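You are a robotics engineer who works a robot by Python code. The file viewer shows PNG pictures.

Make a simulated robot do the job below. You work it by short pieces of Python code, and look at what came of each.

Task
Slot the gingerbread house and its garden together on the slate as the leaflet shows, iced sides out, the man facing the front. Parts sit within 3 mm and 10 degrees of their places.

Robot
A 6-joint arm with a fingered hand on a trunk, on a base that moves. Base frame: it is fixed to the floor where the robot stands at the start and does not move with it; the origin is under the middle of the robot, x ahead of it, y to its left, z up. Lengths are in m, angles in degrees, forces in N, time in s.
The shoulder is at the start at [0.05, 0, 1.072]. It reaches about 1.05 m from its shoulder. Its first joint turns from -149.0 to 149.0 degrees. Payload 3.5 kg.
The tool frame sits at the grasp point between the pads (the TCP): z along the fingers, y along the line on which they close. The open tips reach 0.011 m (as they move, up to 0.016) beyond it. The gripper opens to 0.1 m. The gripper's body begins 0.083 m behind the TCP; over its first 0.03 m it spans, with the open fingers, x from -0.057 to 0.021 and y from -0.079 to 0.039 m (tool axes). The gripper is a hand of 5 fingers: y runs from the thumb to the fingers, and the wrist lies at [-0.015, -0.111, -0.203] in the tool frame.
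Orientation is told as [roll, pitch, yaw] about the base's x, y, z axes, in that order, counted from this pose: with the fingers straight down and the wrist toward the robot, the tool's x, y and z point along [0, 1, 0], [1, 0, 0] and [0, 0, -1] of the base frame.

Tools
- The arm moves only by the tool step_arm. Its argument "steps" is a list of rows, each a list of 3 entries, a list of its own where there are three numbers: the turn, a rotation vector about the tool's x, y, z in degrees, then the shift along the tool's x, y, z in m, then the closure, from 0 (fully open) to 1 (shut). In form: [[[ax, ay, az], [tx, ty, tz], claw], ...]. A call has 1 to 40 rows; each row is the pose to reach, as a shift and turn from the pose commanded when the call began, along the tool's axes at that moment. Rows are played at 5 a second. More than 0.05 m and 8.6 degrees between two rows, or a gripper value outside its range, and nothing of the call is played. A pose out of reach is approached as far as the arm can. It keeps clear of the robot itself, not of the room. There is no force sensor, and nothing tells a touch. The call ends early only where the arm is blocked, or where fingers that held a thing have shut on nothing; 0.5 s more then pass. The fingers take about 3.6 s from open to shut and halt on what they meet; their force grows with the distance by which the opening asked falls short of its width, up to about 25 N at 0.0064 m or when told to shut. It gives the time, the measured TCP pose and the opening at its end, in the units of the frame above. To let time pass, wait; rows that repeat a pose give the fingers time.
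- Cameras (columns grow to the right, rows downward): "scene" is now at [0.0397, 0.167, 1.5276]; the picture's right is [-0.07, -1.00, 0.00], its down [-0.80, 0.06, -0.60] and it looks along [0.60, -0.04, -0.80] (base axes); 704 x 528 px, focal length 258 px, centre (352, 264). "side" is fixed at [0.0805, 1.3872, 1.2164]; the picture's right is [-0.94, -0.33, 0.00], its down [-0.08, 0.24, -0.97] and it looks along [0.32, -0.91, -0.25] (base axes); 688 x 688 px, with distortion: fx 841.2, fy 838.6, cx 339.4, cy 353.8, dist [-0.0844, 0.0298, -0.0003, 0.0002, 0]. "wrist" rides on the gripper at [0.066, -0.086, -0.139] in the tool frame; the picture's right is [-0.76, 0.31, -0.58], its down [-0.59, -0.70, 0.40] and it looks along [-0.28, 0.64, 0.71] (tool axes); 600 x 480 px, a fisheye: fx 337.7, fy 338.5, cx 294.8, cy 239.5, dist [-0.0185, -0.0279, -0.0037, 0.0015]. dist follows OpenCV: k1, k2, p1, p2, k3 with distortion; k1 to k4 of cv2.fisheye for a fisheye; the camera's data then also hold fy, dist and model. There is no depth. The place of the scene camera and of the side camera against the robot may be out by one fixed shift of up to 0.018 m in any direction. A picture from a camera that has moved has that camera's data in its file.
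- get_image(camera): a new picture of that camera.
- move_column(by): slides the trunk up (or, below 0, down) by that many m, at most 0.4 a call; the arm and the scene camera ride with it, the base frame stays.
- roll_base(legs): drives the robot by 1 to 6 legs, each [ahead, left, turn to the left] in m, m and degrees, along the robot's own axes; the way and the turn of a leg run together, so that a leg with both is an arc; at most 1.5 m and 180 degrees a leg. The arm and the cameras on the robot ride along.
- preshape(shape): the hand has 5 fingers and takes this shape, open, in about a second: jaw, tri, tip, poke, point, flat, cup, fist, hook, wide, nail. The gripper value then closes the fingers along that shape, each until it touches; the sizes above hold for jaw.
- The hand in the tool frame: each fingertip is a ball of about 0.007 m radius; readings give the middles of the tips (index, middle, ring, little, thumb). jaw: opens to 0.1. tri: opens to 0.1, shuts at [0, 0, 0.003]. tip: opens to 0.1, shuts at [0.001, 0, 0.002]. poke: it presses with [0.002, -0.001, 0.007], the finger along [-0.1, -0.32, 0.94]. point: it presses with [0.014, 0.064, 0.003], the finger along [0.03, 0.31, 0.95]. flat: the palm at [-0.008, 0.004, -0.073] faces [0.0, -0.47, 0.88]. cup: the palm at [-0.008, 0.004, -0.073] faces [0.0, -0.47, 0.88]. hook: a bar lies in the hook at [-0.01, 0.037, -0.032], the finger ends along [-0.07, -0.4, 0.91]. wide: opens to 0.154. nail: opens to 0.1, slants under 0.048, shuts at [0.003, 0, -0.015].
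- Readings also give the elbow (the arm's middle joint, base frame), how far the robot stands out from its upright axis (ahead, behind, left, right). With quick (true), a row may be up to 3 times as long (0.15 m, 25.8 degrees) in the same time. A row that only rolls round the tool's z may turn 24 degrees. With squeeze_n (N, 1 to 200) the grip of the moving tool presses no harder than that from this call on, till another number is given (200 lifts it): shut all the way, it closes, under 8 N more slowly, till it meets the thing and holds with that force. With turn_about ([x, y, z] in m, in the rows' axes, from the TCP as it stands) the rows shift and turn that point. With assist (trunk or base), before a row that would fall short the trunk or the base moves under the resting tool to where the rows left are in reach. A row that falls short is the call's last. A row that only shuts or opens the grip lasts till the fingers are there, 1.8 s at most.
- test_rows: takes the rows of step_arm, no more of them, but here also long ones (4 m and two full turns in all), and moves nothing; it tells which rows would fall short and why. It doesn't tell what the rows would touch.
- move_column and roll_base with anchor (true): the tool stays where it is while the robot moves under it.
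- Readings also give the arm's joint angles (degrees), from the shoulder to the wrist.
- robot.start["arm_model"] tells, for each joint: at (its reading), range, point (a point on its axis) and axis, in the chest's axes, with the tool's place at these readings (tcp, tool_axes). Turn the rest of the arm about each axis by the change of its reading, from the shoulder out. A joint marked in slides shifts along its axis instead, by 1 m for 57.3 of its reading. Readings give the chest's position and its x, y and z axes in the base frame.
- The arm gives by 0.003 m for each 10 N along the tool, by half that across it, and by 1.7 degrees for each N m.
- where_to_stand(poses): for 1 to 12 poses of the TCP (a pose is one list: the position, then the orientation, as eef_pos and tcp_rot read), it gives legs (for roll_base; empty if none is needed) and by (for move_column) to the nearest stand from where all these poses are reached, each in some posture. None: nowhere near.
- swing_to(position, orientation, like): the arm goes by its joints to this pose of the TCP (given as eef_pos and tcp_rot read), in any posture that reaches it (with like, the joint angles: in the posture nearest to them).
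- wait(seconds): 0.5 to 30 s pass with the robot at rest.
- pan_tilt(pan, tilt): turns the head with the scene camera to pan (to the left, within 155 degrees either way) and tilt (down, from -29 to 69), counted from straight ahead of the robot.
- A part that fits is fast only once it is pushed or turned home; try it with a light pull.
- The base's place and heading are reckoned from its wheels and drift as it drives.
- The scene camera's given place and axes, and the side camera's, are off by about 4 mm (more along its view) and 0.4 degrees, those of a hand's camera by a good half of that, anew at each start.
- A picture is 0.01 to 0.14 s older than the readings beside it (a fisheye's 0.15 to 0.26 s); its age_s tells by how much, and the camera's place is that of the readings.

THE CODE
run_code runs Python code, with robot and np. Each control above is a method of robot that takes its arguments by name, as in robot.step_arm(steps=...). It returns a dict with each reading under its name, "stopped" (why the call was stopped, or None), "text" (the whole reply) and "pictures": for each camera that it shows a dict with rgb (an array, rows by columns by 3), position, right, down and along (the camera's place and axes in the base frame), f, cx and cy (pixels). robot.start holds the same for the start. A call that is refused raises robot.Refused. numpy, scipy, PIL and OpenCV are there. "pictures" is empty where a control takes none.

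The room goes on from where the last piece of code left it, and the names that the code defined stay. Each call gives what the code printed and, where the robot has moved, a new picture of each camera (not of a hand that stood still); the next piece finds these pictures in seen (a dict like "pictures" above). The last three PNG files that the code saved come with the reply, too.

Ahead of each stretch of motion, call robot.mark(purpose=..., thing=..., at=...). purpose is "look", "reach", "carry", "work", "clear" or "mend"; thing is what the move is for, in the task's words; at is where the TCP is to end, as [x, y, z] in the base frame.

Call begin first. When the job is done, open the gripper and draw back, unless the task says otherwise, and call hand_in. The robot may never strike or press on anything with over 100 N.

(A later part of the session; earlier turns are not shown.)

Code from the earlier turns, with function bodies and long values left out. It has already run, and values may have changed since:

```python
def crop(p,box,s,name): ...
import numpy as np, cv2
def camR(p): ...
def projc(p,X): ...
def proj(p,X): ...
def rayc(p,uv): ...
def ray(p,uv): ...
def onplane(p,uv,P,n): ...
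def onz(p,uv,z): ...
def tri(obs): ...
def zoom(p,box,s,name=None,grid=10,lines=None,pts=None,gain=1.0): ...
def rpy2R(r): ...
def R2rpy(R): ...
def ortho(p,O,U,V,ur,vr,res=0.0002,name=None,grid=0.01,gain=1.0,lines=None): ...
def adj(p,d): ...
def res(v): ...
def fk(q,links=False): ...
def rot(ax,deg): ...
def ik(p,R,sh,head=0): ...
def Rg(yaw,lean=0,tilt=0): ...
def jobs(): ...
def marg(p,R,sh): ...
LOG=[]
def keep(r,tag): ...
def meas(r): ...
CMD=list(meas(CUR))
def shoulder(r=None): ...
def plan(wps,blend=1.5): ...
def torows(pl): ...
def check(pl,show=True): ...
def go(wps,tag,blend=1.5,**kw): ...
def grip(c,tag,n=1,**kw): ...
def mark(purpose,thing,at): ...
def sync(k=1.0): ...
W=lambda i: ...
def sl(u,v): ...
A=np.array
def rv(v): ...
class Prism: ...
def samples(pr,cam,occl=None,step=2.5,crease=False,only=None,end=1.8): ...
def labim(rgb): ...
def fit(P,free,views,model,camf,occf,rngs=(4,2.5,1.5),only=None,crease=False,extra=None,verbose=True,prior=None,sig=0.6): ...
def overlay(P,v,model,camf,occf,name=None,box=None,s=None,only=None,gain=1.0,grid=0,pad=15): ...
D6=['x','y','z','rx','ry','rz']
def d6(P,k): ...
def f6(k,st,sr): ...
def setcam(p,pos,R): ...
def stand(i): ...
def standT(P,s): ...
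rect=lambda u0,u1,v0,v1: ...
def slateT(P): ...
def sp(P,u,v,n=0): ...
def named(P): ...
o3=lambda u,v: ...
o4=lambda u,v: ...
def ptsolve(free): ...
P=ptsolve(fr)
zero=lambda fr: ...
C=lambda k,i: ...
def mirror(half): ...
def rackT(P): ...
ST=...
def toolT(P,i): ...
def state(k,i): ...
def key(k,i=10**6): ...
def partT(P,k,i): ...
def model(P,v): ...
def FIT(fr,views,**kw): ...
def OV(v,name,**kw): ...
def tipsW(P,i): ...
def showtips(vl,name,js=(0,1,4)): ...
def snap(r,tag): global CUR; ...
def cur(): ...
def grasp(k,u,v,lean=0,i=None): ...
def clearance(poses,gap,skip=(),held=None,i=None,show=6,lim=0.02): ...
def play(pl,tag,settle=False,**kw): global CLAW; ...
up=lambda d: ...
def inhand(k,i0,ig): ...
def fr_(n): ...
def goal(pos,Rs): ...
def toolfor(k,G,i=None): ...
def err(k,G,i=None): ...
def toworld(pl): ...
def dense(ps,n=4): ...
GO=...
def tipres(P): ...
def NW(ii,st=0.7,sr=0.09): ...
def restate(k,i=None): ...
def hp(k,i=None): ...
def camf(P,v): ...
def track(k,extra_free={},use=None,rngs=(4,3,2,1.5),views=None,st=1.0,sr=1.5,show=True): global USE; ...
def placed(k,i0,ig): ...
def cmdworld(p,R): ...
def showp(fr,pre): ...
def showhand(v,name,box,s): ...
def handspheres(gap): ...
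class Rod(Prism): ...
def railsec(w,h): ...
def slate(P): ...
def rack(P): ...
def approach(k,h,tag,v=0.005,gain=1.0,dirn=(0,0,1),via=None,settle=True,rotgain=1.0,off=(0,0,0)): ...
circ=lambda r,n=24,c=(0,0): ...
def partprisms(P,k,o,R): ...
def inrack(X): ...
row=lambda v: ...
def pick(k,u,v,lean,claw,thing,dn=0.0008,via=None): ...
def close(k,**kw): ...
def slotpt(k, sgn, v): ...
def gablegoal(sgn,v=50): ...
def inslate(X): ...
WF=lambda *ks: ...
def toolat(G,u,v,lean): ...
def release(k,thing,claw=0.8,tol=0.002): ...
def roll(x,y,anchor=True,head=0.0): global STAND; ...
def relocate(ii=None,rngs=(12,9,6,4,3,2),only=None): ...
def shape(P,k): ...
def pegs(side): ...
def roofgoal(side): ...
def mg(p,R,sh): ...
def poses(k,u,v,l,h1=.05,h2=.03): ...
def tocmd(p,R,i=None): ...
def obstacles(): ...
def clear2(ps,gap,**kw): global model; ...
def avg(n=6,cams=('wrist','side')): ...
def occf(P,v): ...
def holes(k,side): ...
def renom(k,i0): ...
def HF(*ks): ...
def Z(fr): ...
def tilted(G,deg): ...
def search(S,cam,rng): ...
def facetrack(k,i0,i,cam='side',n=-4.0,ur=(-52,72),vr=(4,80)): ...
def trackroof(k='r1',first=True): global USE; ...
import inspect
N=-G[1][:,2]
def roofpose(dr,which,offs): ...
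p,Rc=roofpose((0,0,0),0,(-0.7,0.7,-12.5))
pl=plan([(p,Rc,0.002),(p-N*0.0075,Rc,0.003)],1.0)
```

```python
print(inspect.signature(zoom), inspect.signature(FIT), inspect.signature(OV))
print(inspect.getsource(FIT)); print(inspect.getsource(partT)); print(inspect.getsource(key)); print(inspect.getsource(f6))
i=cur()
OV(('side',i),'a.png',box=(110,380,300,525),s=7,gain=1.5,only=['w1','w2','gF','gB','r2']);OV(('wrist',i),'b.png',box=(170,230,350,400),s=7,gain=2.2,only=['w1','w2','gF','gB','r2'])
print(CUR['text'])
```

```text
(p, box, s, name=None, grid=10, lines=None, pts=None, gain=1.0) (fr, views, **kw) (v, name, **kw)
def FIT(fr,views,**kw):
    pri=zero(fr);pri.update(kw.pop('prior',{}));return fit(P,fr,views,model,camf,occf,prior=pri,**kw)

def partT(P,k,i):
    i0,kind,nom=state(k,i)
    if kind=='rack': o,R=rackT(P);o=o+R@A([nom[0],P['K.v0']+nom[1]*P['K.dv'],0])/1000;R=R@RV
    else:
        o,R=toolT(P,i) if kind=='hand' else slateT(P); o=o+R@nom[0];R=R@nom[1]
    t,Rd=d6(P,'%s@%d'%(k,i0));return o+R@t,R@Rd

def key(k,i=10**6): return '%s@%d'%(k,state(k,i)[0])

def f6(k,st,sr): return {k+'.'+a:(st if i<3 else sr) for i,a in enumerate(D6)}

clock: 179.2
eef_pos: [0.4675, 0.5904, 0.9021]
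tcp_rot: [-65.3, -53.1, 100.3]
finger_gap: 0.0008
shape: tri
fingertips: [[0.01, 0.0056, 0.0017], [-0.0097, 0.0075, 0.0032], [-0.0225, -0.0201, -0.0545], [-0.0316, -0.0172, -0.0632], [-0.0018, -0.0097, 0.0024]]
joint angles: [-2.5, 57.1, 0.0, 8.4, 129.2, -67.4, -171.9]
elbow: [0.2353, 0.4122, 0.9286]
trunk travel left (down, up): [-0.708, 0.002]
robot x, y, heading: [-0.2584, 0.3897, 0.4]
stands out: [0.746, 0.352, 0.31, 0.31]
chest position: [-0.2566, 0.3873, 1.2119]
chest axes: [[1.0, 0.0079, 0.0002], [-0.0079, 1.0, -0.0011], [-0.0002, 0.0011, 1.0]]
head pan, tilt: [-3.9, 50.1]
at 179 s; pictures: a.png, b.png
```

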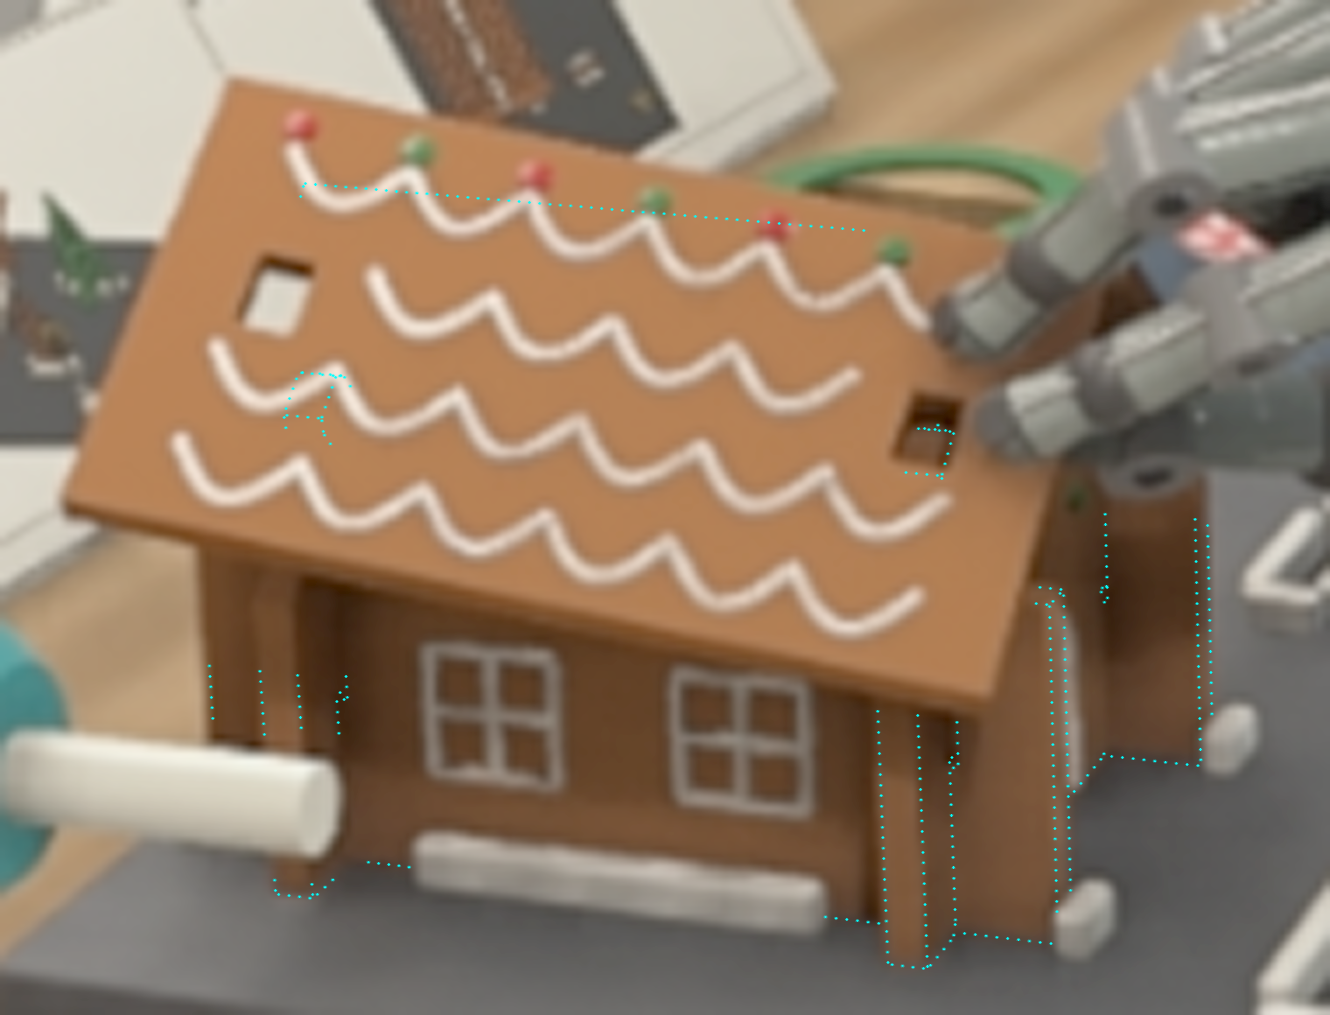

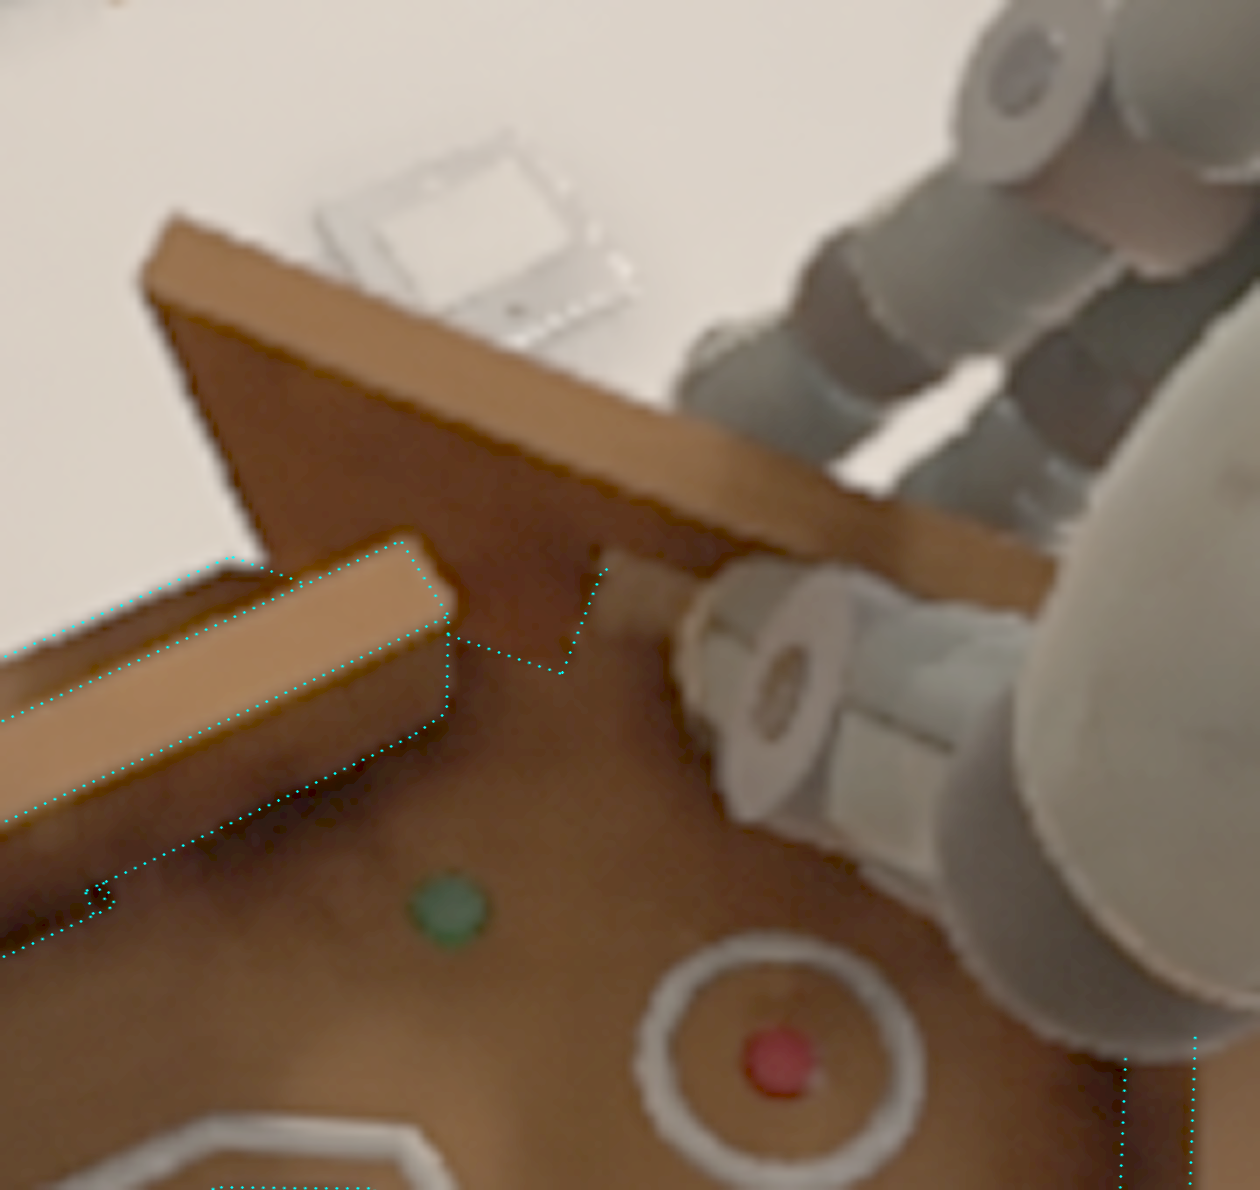

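```python
from scipy.optimize import least_squares
print({k:round(v,2) for k,v in P.items() if k.startswith('r.') or k.startswith('g.') or k.startswith('H.')})
print(ST['gF'][-1][0],ST['gB'][-1][0],ST['r1'][-1][0])
pr=model(P,('wrist',i));o,R=partT(P,'r1',i)
for nm,q in pr.items():
    if nm.startswith('r1'): print(nm,np.round((q.verts()-o)@R*1000,1)[:14])
```

```text
{'H.u': -54.96, 'H.v': 30.33, 'H.w': 76.38, 'H.l': 70.38, 'H.s': 157.71, 'g.L': 111.72, 'g.H': 98.82, 'g.a': 39.99, 'g.s': 76.24, 'g.d': 30.92, 'r.L': 148.99, 'r.H': 83.48, 'r.s': 107.88, 'r.w': 9.34, 'r.v': 44.72, 'r.h': 13.67}
50 50 62
r1 [[-74.5   0.    3.4]
 [ 74.5  -0.    3.4]
 [ 74.5  83.5   3.4]
 [-74.5  83.5   3.4]
 [-58.6  51.6   3.4]
 [-49.3  51.6   3.4]
 [-49.3  37.9   3.4]
 [-58.6  37.9   3.4]
 [ 49.3  51.6   3.4]
 [ 58.6  51.6   3.4]
 [ 58.6  37.9   3.4]
 [ 49.3  37.9   3.4]
 [-74.5   0.   -3.4]
 [ 74.5  -0.   -3.4]]
at 179 s; pictures: none, as the robot has not moved
```

```python
k='r1';ks=[key(k)+'.'+a for a in D6]
obs=[('side',(74.5,83.5,-3.4),(143.1,391.0)),('side',(74.5,0,-3.4),(119.1,451.4)),('side',(-74.5,0,-3.4),(251.4,479.3)),('wrist',(-74.5,0,-3.4),(195.3,260.6)),('wrist',(-74.5,0,3.4),(190,270)),('side',(-54,44.7,-3.4),(110+928/7,380+432/7))]
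def rs(x):
    for a,v in zip(ks,x):P[a]=v
    o,R=partT(P,k,i);return np.concatenate([proj(camf(P,(c,i)),(o+R@A(X)/1000)[None])[0]-A(uv) for c,X,uv in obs])
s=least_squares(rs,np.zeros(6),diff_step=None,x_scale=1.0);print(np.round(s.x,2),np.round(rs(s.x),1))
trackroof()
OV(('side',i),'a.png',box=(110,380,300,525),s=7,gain=1.5);OV(('wrist',i),'b.png',box=(120,230,370,480),s=5,gain=2.2)
```

```text
[ -2.02   2.11 -20.26   4.89  15.6    0.41] [-0.1  0.3 -0.1 -0.2 -0.2 -0.8 -0.  -0.6 -0.7  0.7  0.3 -0.8]
   ecc 0.965 shift mm [1.44 1.45 0.  ]
   ecc 0.966 shift mm [0.03 0.04 0.  ]
{('wrist', 62): (826, 0.31), ('side', 62): (767, 0.27)}
   pattern rms px 0.01 sd [0.11 0.09 0.12 0.08 0.09 0.07] nw [-0.55  1.39  0.44 -0.2   0.17  0.16]
r1 62 TCP in part mm [-67.56  56.02  -1.42] part turn in hand [  6.6    9.83 -62.35]
r1 off (along,up,normal) mm [ -2.4    1.34 -27.95] deg [ 4.47 13.3   0.1 ]
    front hole - peg foot (along, upslope, inward) mm [  0.24   0.38 -12.15]
    rear hole - peg foot (along, upslope, inward) mm [ -2.79   1.61 -37.02]
at 179 s; pictures: a.png, b.png
```

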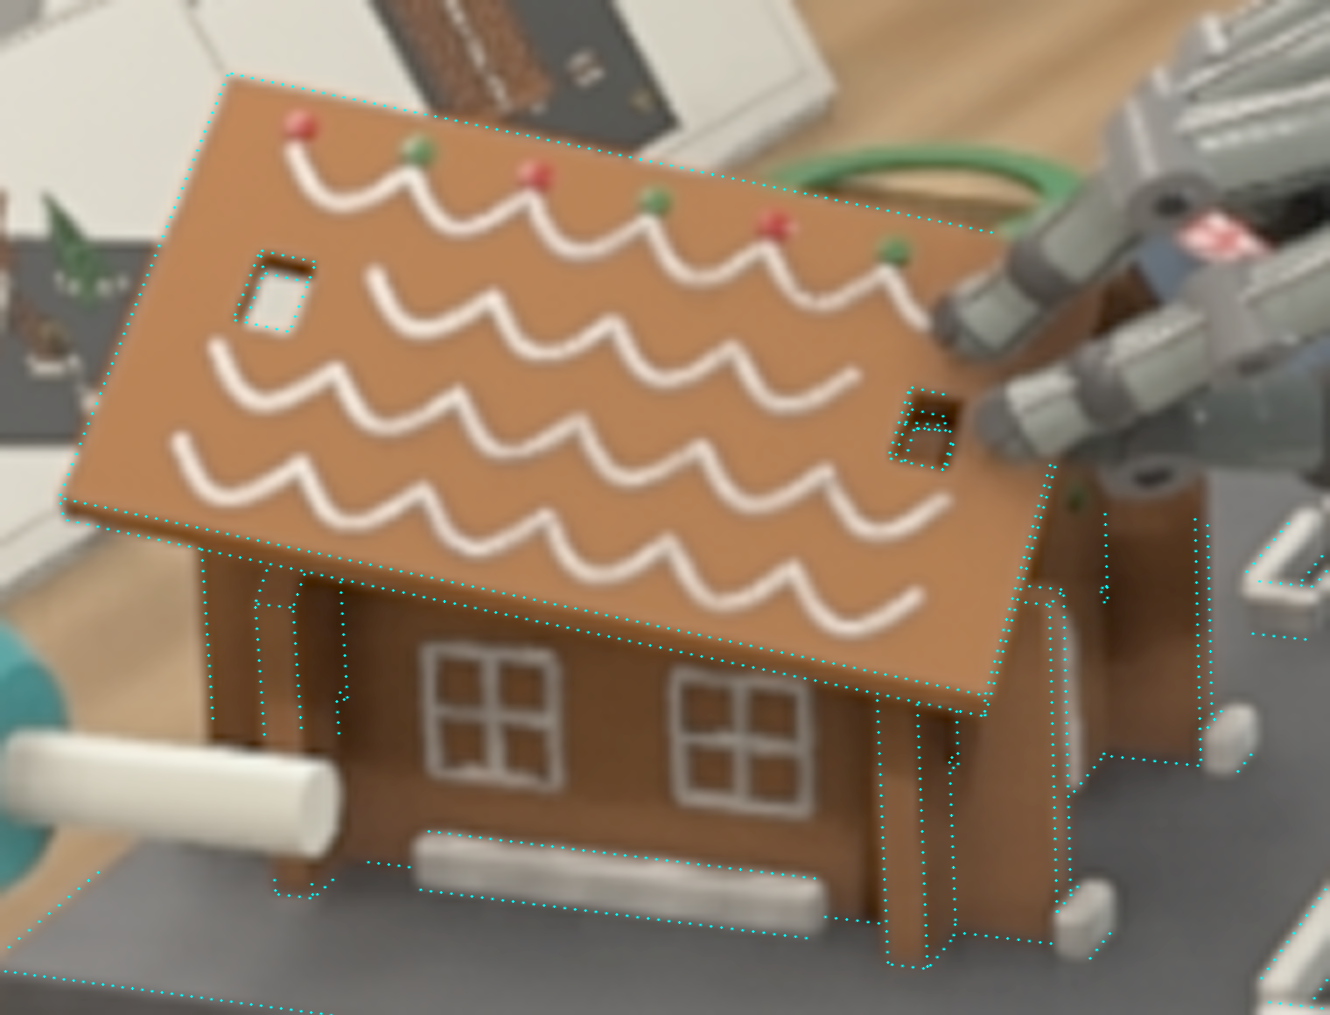

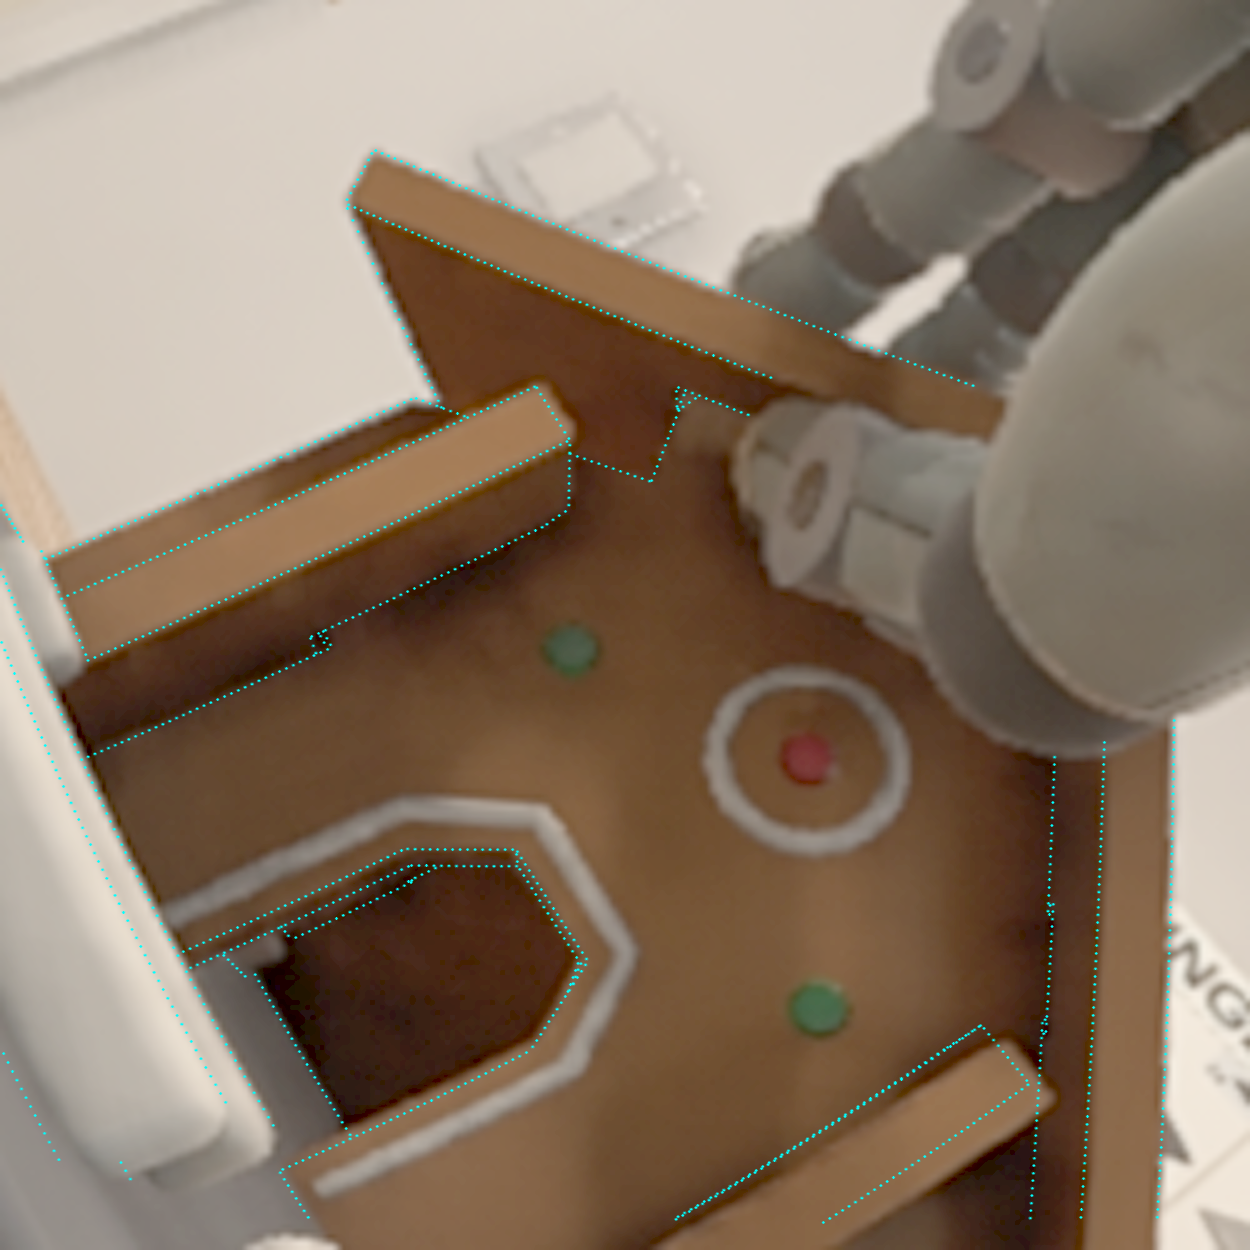

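```python
avg(20)
from PIL import Image
def crop(cam,j,box,s,gain=1.0):
    im=LOG[j]['pictures'][cam]['rgb'][box[1]:box[3],box[0]:box[2]].astype(np.float32)
    return np.clip(cv2.resize(im,None,fx=s,fy=s,interpolation=cv2.INTER_CUBIC)*gain,0,255).astype(np.uint8)
Image.fromarray(np.hstack([crop('side',j,(228,422,256,456),22,1.5) for j in(61,62)])).save('a.png')
def shift(j0,j1,box,cam='side'):
    a,b=[cv2.cvtColor(LOG[j]['pictures'][cam]['rgb'],cv2.COLOR_RGB2GRAY).astype(np.float32) for j in(j0,j1)]
    Hm=A([[1,0,box[0]],[0,1,box[1]]],np.float32)
    cc,Hm=cv2.findTransformECC(a[box[1]:box[3],box[0]:box[2]],b,Hm,cv2.MOTION_TRANSLATION,(3,200,1e-7),None,1)
    return round(cc,3),np.round(Hm[:,2]-box[:2],2)
for nm,b in {'gF top':(230,484,247,497),'gF low':(230,500,247,520),'w2 win':(168,480,230,500),'w2 end':(255,484,268,510),'gB':(143,472,158,484),'rail':(288,487,328,530)}.items():
    print(nm,[shift(60,j,b) for j in(57,61,62)])
Image.fromarray(np.hstack([crop('wrist',j,(235,290,295,350),11,2.8) for j in(61,62)])).save('b.png')
print({k:round(v,2) for k,v in P.items() if k.startswith('p.') or k in('th','t')})
```

```text
gF top [(0.842, array([0.11, 0.44])), (0.974, array([-0.4,  1.4])), (0.973, array([-0.62,  3.05]))]
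gF low [(0.993, array([-0.06, -0.19])), (0.985, array([-0.38, -0.27])), (0.987, array([-0.56, -0.1 ]))]
w2 win [(0.912, array([0.01, 0.03])), (0.942, array([-0.42, -0.03])), (0.919, array([-0.67, -0.07]))]
w2 end [(0.994, array([ 0.05, -0.02])), (0.991, array([-0.01,  0.09])), (0.99, array([0.07, 0.07]))]
gB [(0.667, array([2.27, 8.94])), (0.984, array([0.03, 2.24])), (0.965, array([-0.39,  0.81]))]
rail [(0.996, array([ 0.09, -0.01])), (0.999, array([-0.03,  0.01])), (0.998, array([-0.04,  0.02]))]
{'th': 6.78, 'p.s': 39.91, 'p.w': 11.13, 'p.h': 12.05}
at 179 s; pictures: a.png, b.png
```

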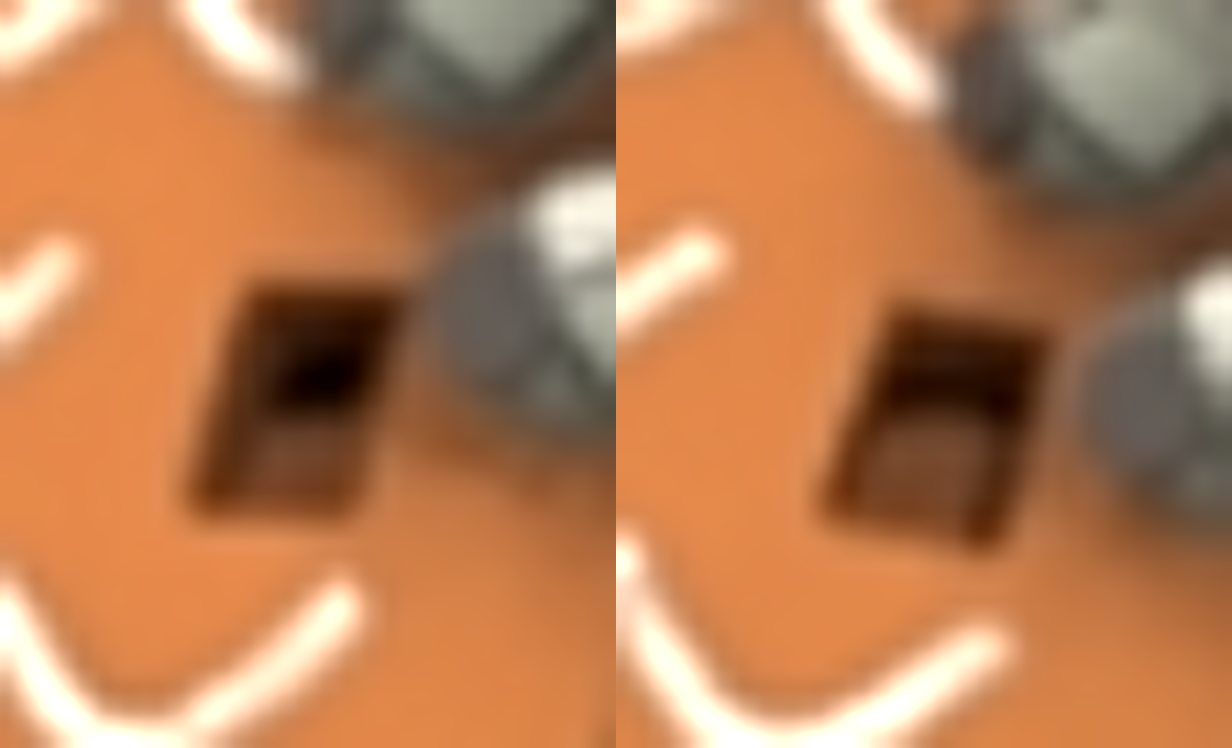

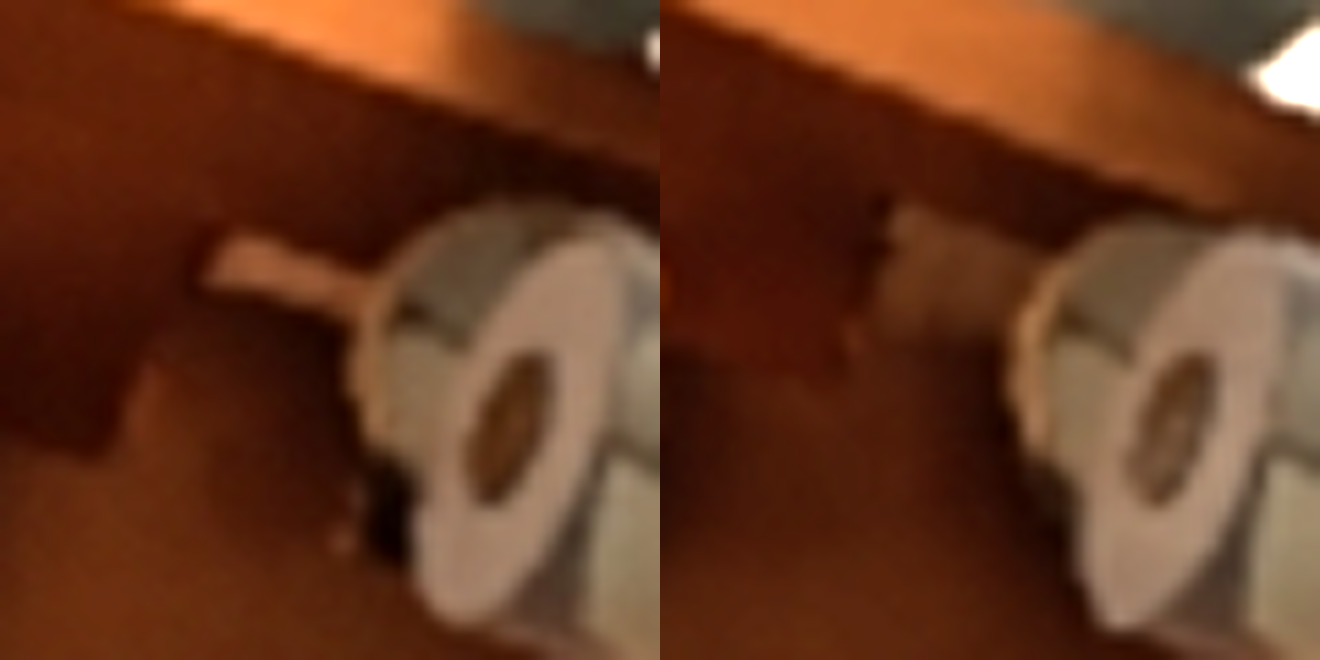

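```python
G=GO['r1']();pf=pegs(-1)[0]
for j in range(53,63):
    if state('r1',j)[1]!='hand': continue
    t,Rt=toolT(P,j);o,R=partT(P,'r1',j);T=A(LOG[j]['fingertips'])[[0,1,4]];X=t+T@Rt.T
    print(j,LOG[j]['tag'],'tool',np.round(T*1000,1).tolist());print('    in part',np.round((X-o)@R*1000,1).tolist(),'thumb-peg',np.round((X[2]-pf)@G[1]*1000,1))
Image.fromarray(np.hstack([crop('wrist',j,(245,295,315,365),9,2.4) for j in(59,60)])).save('b.png')
```

```text
54 grip r1 tool [[9.5, 6.9, 2.2], [-9.1, 7.5, 3.4], [0.4, -9.0, 2.3]]
    in part [[-70.5, 47.8, -7.6], [-59.5, 62.9, -8.4], [-65.5, 55.7, 8.2]] thumb-peg [-149.8  303.8  290.1]
55 r1 lifted tool [[9.5, 6.9, 2.2], [-9.1, 7.5, 3.4], [0.4, -9.0, 2.3]]
    in part [[-71.7, 47.8, -7.0], [-61.7, 63.6, -7.3], [-67.2, 55.4, 9.1]] thumb-peg [-150.4  318.8  273. ]
56 r1 hanging tool [[7.6, 7.1, 2.2], [-8.6, 6.9, 3.1], [0.4, -9.0, 2.3]]
    in part [[-70.5, 49.5, -7.3], [-62.0, 63.2, -7.0], [-66.9, 55.5, 8.8]] thumb-peg [-150.4  318.8  273. ]
57 off left pegs tool [[7.6, 7.1, 2.2], [-8.6, 6.9, 3.1], [0.4, -9.0, 2.3]]
    in part [[-69.1, 48.6, -8.4], [-60.5, 62.3, -7.8], [-65.0, 54.0, 7.9]] thumb-peg [-11.9  11.8 -50.4]
58 r1 aligned tool [[8.9, 7.2, 2.7], [-8.5, 7.8, 3.8], [0.4, -9.0, 2.3]]
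    in part [[-69.3, 47.7, -8.1], [-60.6, 62.8, -8.1], [-64.4, 54.0, 8.4]] thumb-peg [-12.3   8.  -14.9]
59 still tool [[8.9, 7.2, 2.7], [-8.5, 7.8, 3.8], [0.4, -9.0, 2.3]]
    in part [[-69.3, 47.7, -8.1], [-60.6, 62.8, -8.1], [-64.4, 54.0, 8.4]] thumb-peg [-12.3   8.  -14.9]
60 roof rear over peg tool [[8.9, 7.2, 2.7], [-8.5, 7.8, 3.8], [0.4, -9.0, 2.3]]
    in part [[-69.1, 47.7, -8.3], [-60.4, 62.8, -8.2], [-64.3, 53.9, 8.2]] thumb-peg [-10.2  13.5 -16.5]
61 roof rear engaged tool [[8.9, 7.2, 2.7], [-11.2, 7.0, 3.2], [0.4, -9.0, 2.3]]
    in part [[-69.4, 47.4, -7.8], [-59.8, 65.0, -7.3], [-64.5, 54.1, 8.5]] thumb-peg [-11.4  11.   -9.2]
62 roof both engaged tool [[10.0, 5.6, 1.7], [-9.7, 7.5, 3.2], [-1.8, -9.7, 2.4]]
    in part [[-69.5, 46.3, -7.4], [-58.9, 63.1, -7.4], [-66.5, 56.6, 8.7]] thumb-peg [-10.8  11.7  -3.3]
at 179 s; pictures: b.png
```

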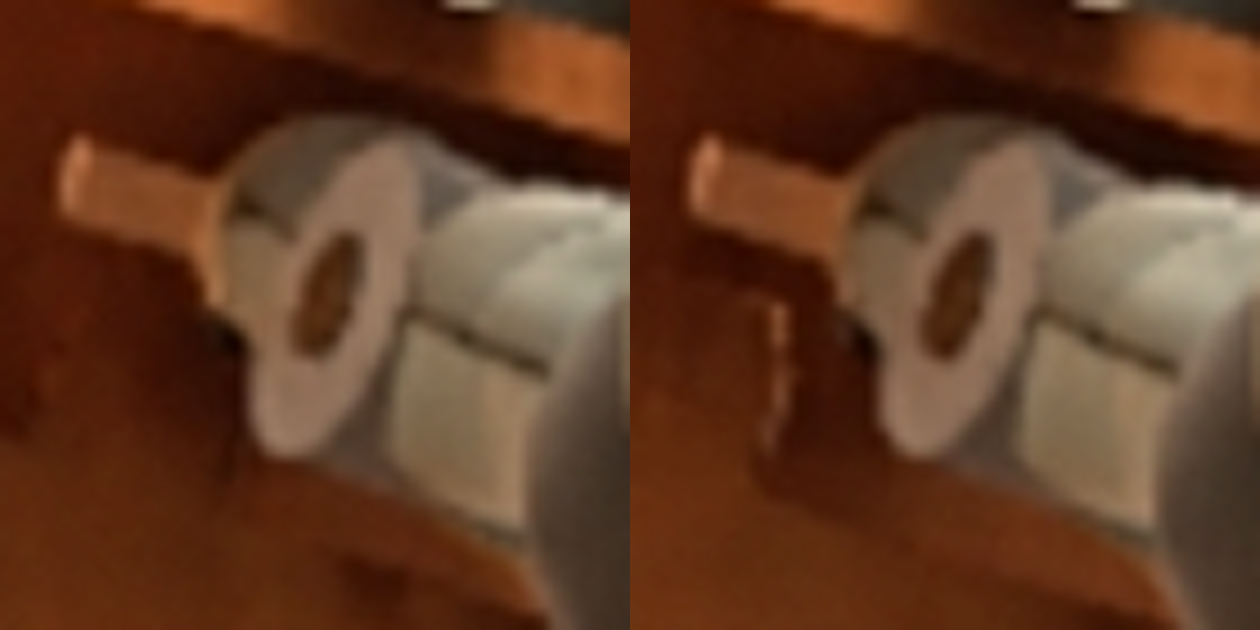

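```python
def diff(j0,j1,box,s,cam='side',g=6):
    a,b=[LOG[j]['pictures'][cam]['rgb'][box[1]:box[3],box[0]:box[2]].astype(np.float32) for j in(j0,j1)]
    return np.clip(128+g*cv2.resize(b-a,None,fx=s,fy=s,interpolation=cv2.INTER_CUBIC),0,255).astype(np.uint8)
b=(130,440,300,525)
Image.fromarray(np.vstack([diff(59,61,b,7),diff(61,62,b,7)])).save('a.png')
Image.fromarray(np.hstack([crop('side',j,(142,424,168,452),22,1.5) for j in(61,59)])).save('b.png')
# profiles across the gable's lit edge at several heights
def edgepos(j,row,c0,c1,h=2):
    g=LOG[j]['pictures']['side']['rgb'][row-h:row+h+1,c0:c1,0].astype(float).mean(0);d=np.diff(g);out=[]
    for sg in(1,-1):
        m=np.argmax(sg*d[1:-1])+1;w=np.clip(sg*d[m-1:m+2],0,None);out.append(c0+m+.5+(w@[-1,0,1])/w.sum())
    return np.round(out,2)
for row in(487,495,503,511): print('gF',row,[edgepos(j,row,231,247).tolist() for j in(57,59,60,61,62)])
for row in(478,482): print('gB',row,[edgepos(j,row,143,158,1).tolist() for j in(57,59,60,61,62)])
for row in(485,495,505): print('w2',row,[edgepos(j,row,240,250).tolist() for j in(57,59,60,61,62)])
```

```text
gF 487 [[235.26, 241.47], [235.53, 241.33], [235.33, 241.39], [234.74, 240.57], [234.49, 240.54]]
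gF 495 [[235.43, 241.47], [235.53, 241.42], [235.49, 241.46], [235.22, 240.77], [234.77, 240.57]]
gF 503 [[235.82, 241.43], [235.83, 241.48], [235.84, 241.46], [235.45, 241.45], [235.32, 241.34]]
gF 511 [[236.25, 241.82], [236.24, 241.87], [236.24, 241.88], [235.78, 241.45], [235.58, 241.46]]
gB 478 [[146.93, 152.45], [147.5, 152.47], [147.19, 152.5], [147.06, 152.4], [146.54, 151.89]]
gB 482 [[147.22, 152.6], [147.38, 152.61], [147.21, 152.68], [147.27, 152.6], [146.81, 152.57]]
w2 485 [[246.82, 241.45], [246.75, 241.37], [246.48, 241.44], [246.44, 241.14], [246.38, 241.17]]
w2 495 [[245.59, 241.47], [245.5, 241.42], [245.53, 241.46], [247.79, 241.11], [247.57, 240.81]]
w2 505 [[246.93, 241.51], [246.64, 241.6], [247.94, 241.57], [245.5, 241.45], [245.45, 241.41]]
at 179 s; pictures: a.png, b.png
```

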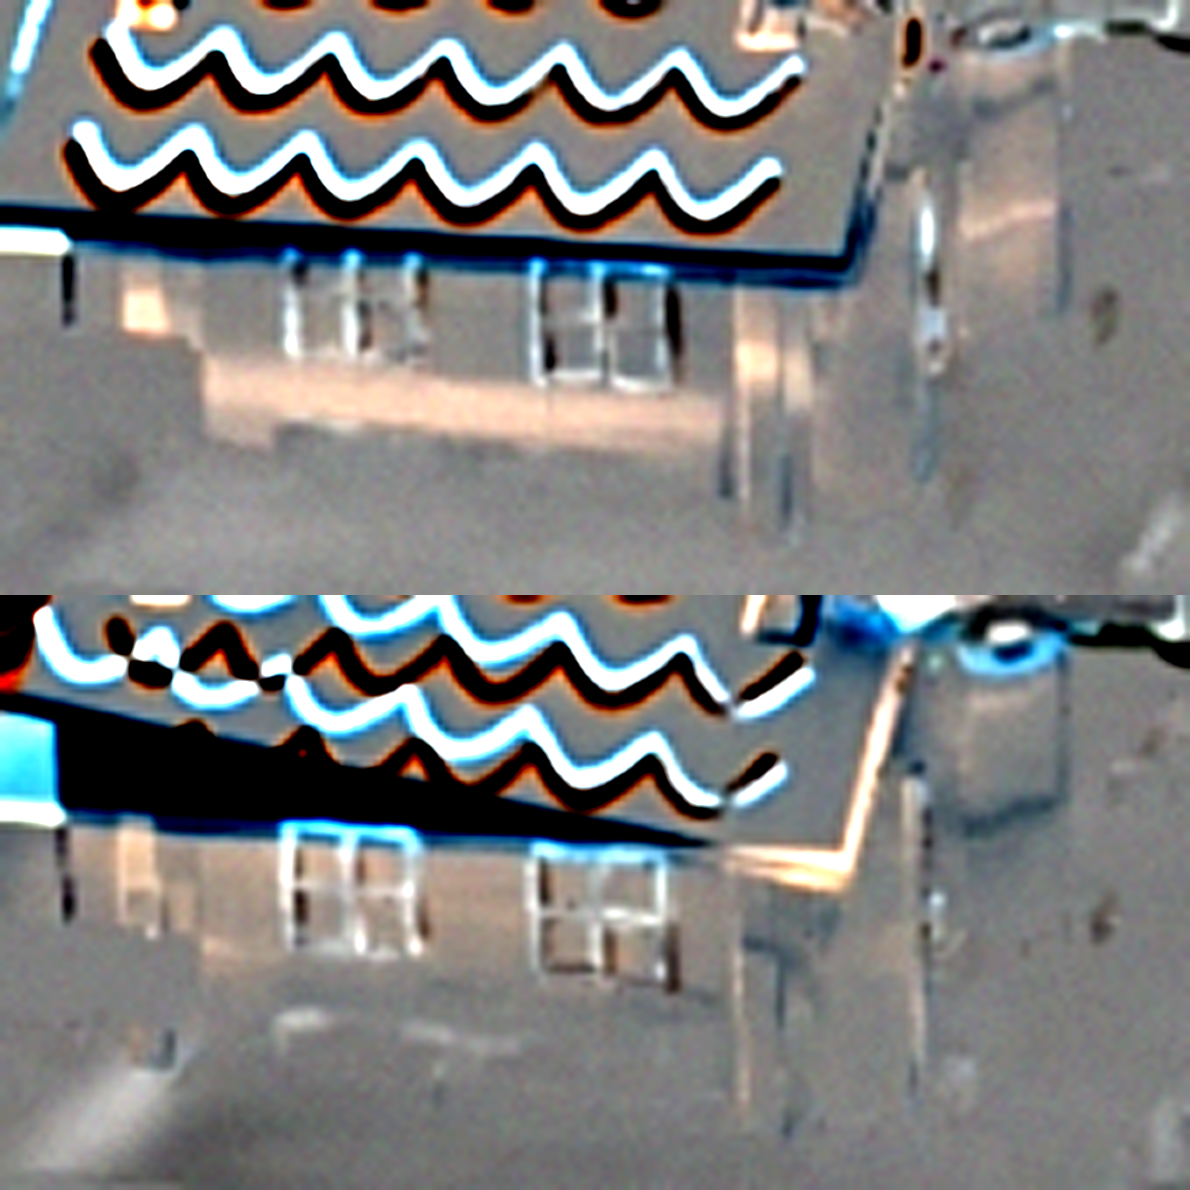

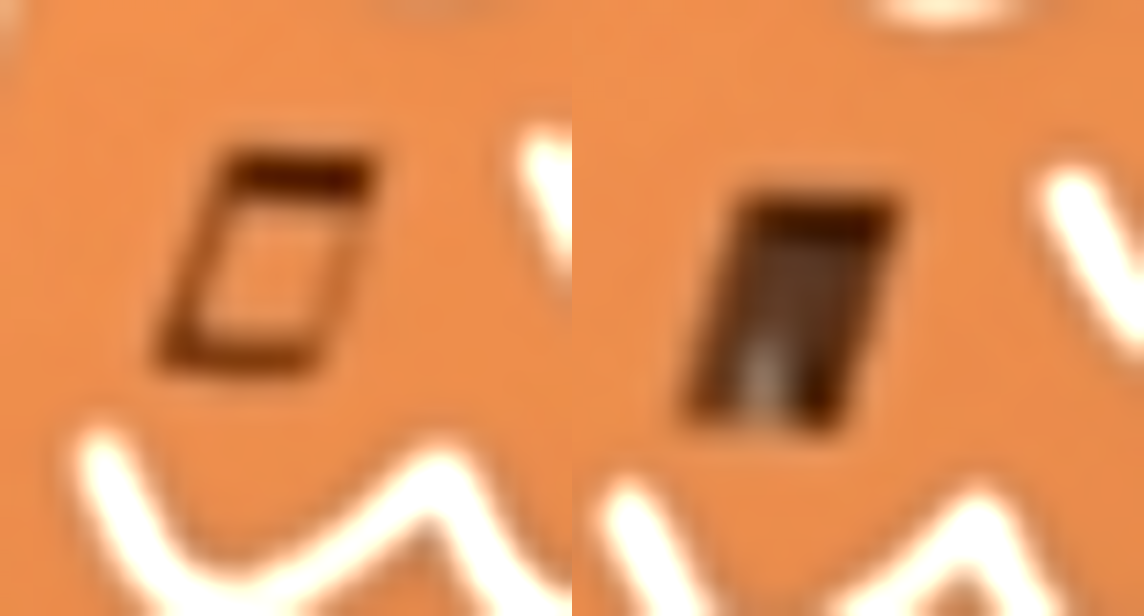

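```python
def tipsov(cam,j,box,s,gain=1.5,rad=0.007):
    im=crop(cam,j,box,s,gain).copy();t,Rt=toolT(P,j);c=camf(P,(cam,j))
    for T in A(LOG[j]['fingertips']):
        X=t+Rt@T;cp=A(c['position']) if isinstance(c,dict) else c.position
        d=X-cp;d/=np.linalg.norm(d);a=np.cross(d,[0,0,1]);a/=np.linalg.norm(a);b=np.cross(d,a)
        uv=proj(c,A([X+rad*(a*np.cos(q)+b*np.sin(q)) for q in np.linspace(0,2*np.pi,40)]))
        for u in uv: cv2.circle(im,(int((u[0]-box[0]+.5)*s),int((u[1]-box[1]+.5)*s)),2,(0,255,255),-1)
    return im
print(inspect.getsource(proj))
Image.fromarray(np.hstack([tipsov('side',j,(228,405,292,465),11) for j in(61,62)])).save('a.png')
Image.fromarray(np.hstack([tipsov('wrist',j,(240,265,325,365),8,2.4) for j in(61,62)])).save('b.png')
```

```text
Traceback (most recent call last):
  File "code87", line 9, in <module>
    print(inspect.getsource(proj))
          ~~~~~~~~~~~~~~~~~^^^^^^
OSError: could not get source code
at 179 s; pictures: none, as the robot has not moved
```

```python
Image.fromarray(np.hstack([tipsov('side',j,(228,405,292,465),11) for j in(61,62)])).save('a.png')
Image.fromarray(np.hstack([tipsov('wrist',j,(240,265,325,365),8,2.4) for j in(61,62)])).save('b.png')
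```

```text
at 179 s; pictures: a.png, b.png
```

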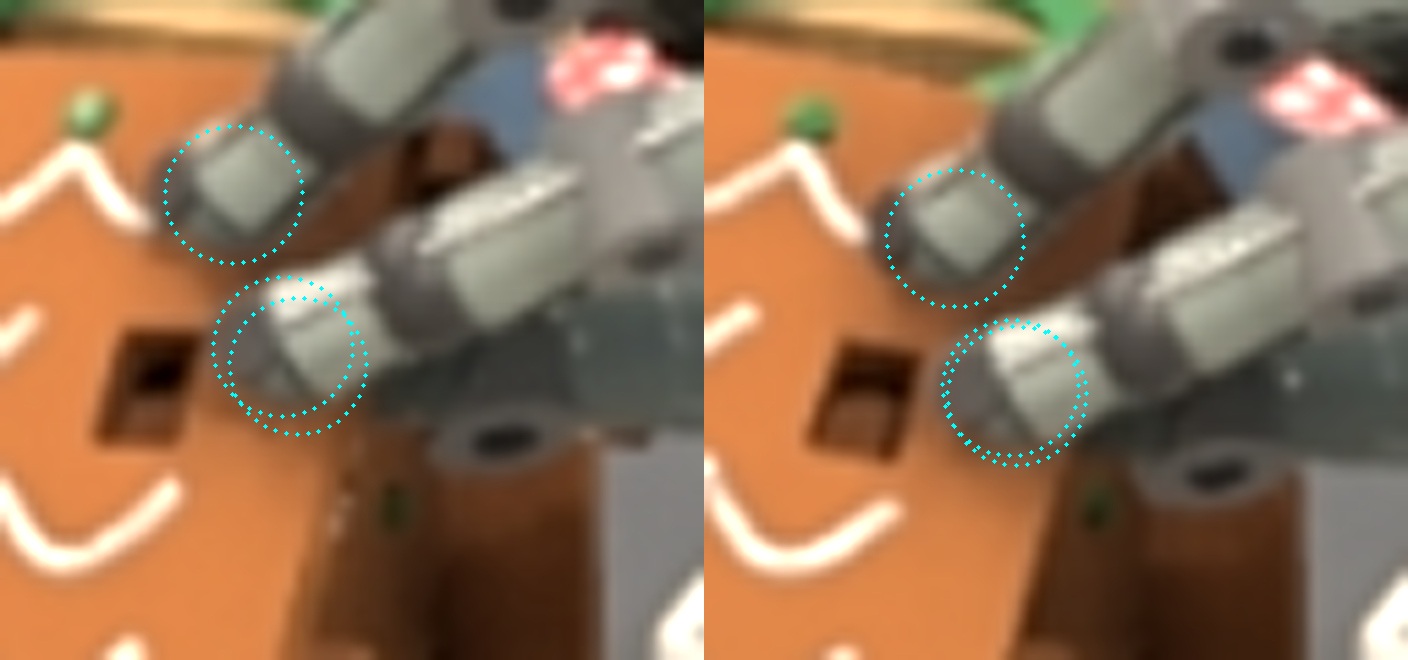

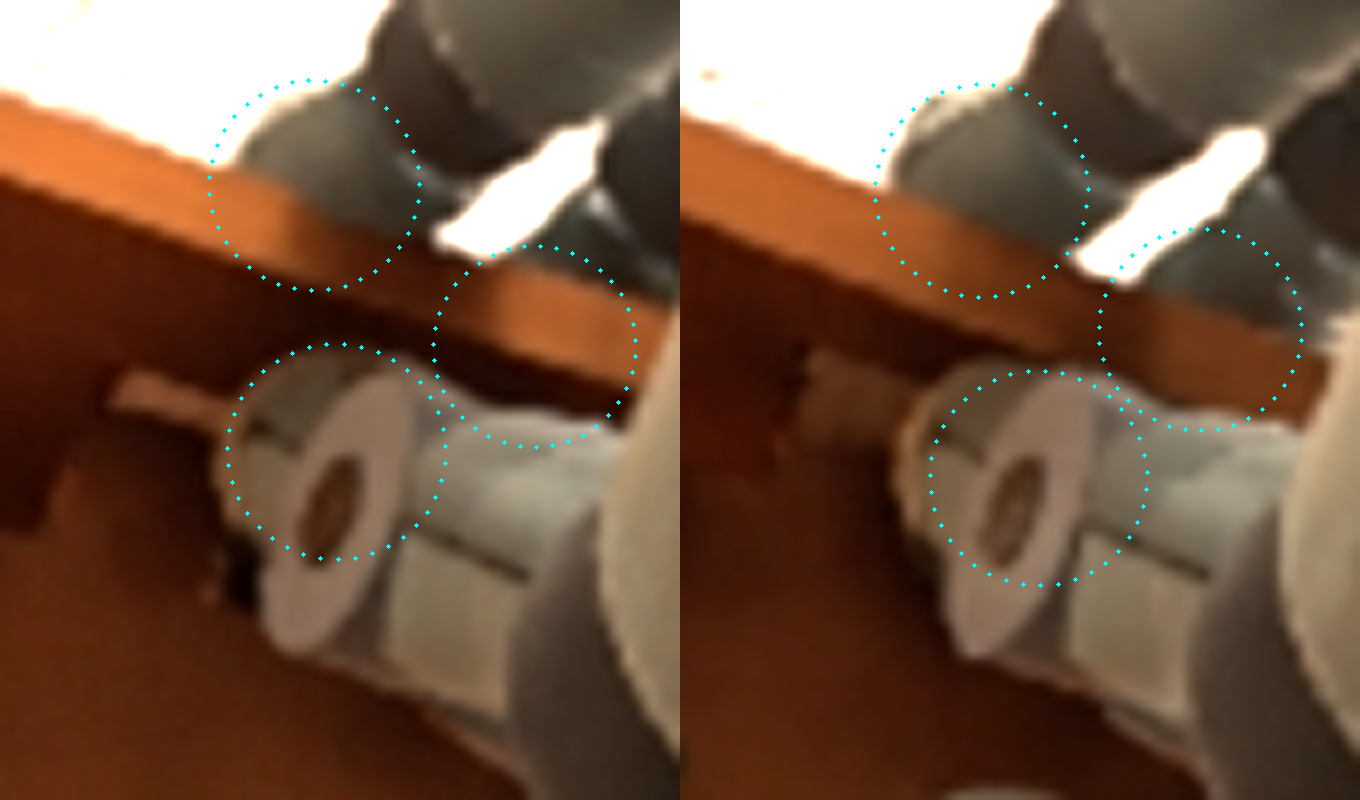

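```python
mark('mend','left roof',toolT(P,cur())[0]+N*0.003)
go([(CMD[0]+N*0.0075-G[1][:,0]*0.0005,None,0.003)],'roof unloaded',blend=1.0,settle=True)
avg()
Image.fromarray(crop('side',cur(),(110,380,300,525),7,1.5)).save('a.png')
```

```text
rows 4 slide 8.2..8.4 j4 129..129 j5 -67..-66 j6 -172..-172
#63 roof unloaded t 181.0 stopped None [0.4679, 0.5936, 0.9058] [-64.6, -52.9, 99.5] gap 0.0028 q [-2.9, 57.5, 0.0, 8.2, 129.3, -66.4, -171.8]
   meas-cmd mm [0.8 0.8 1.6] deg [ 0.19 -0.1  -0.28] chest [-0.2564, 0.3873, 1.2123]
at 181 s; pictures: scene, wrist, side, a.png
```

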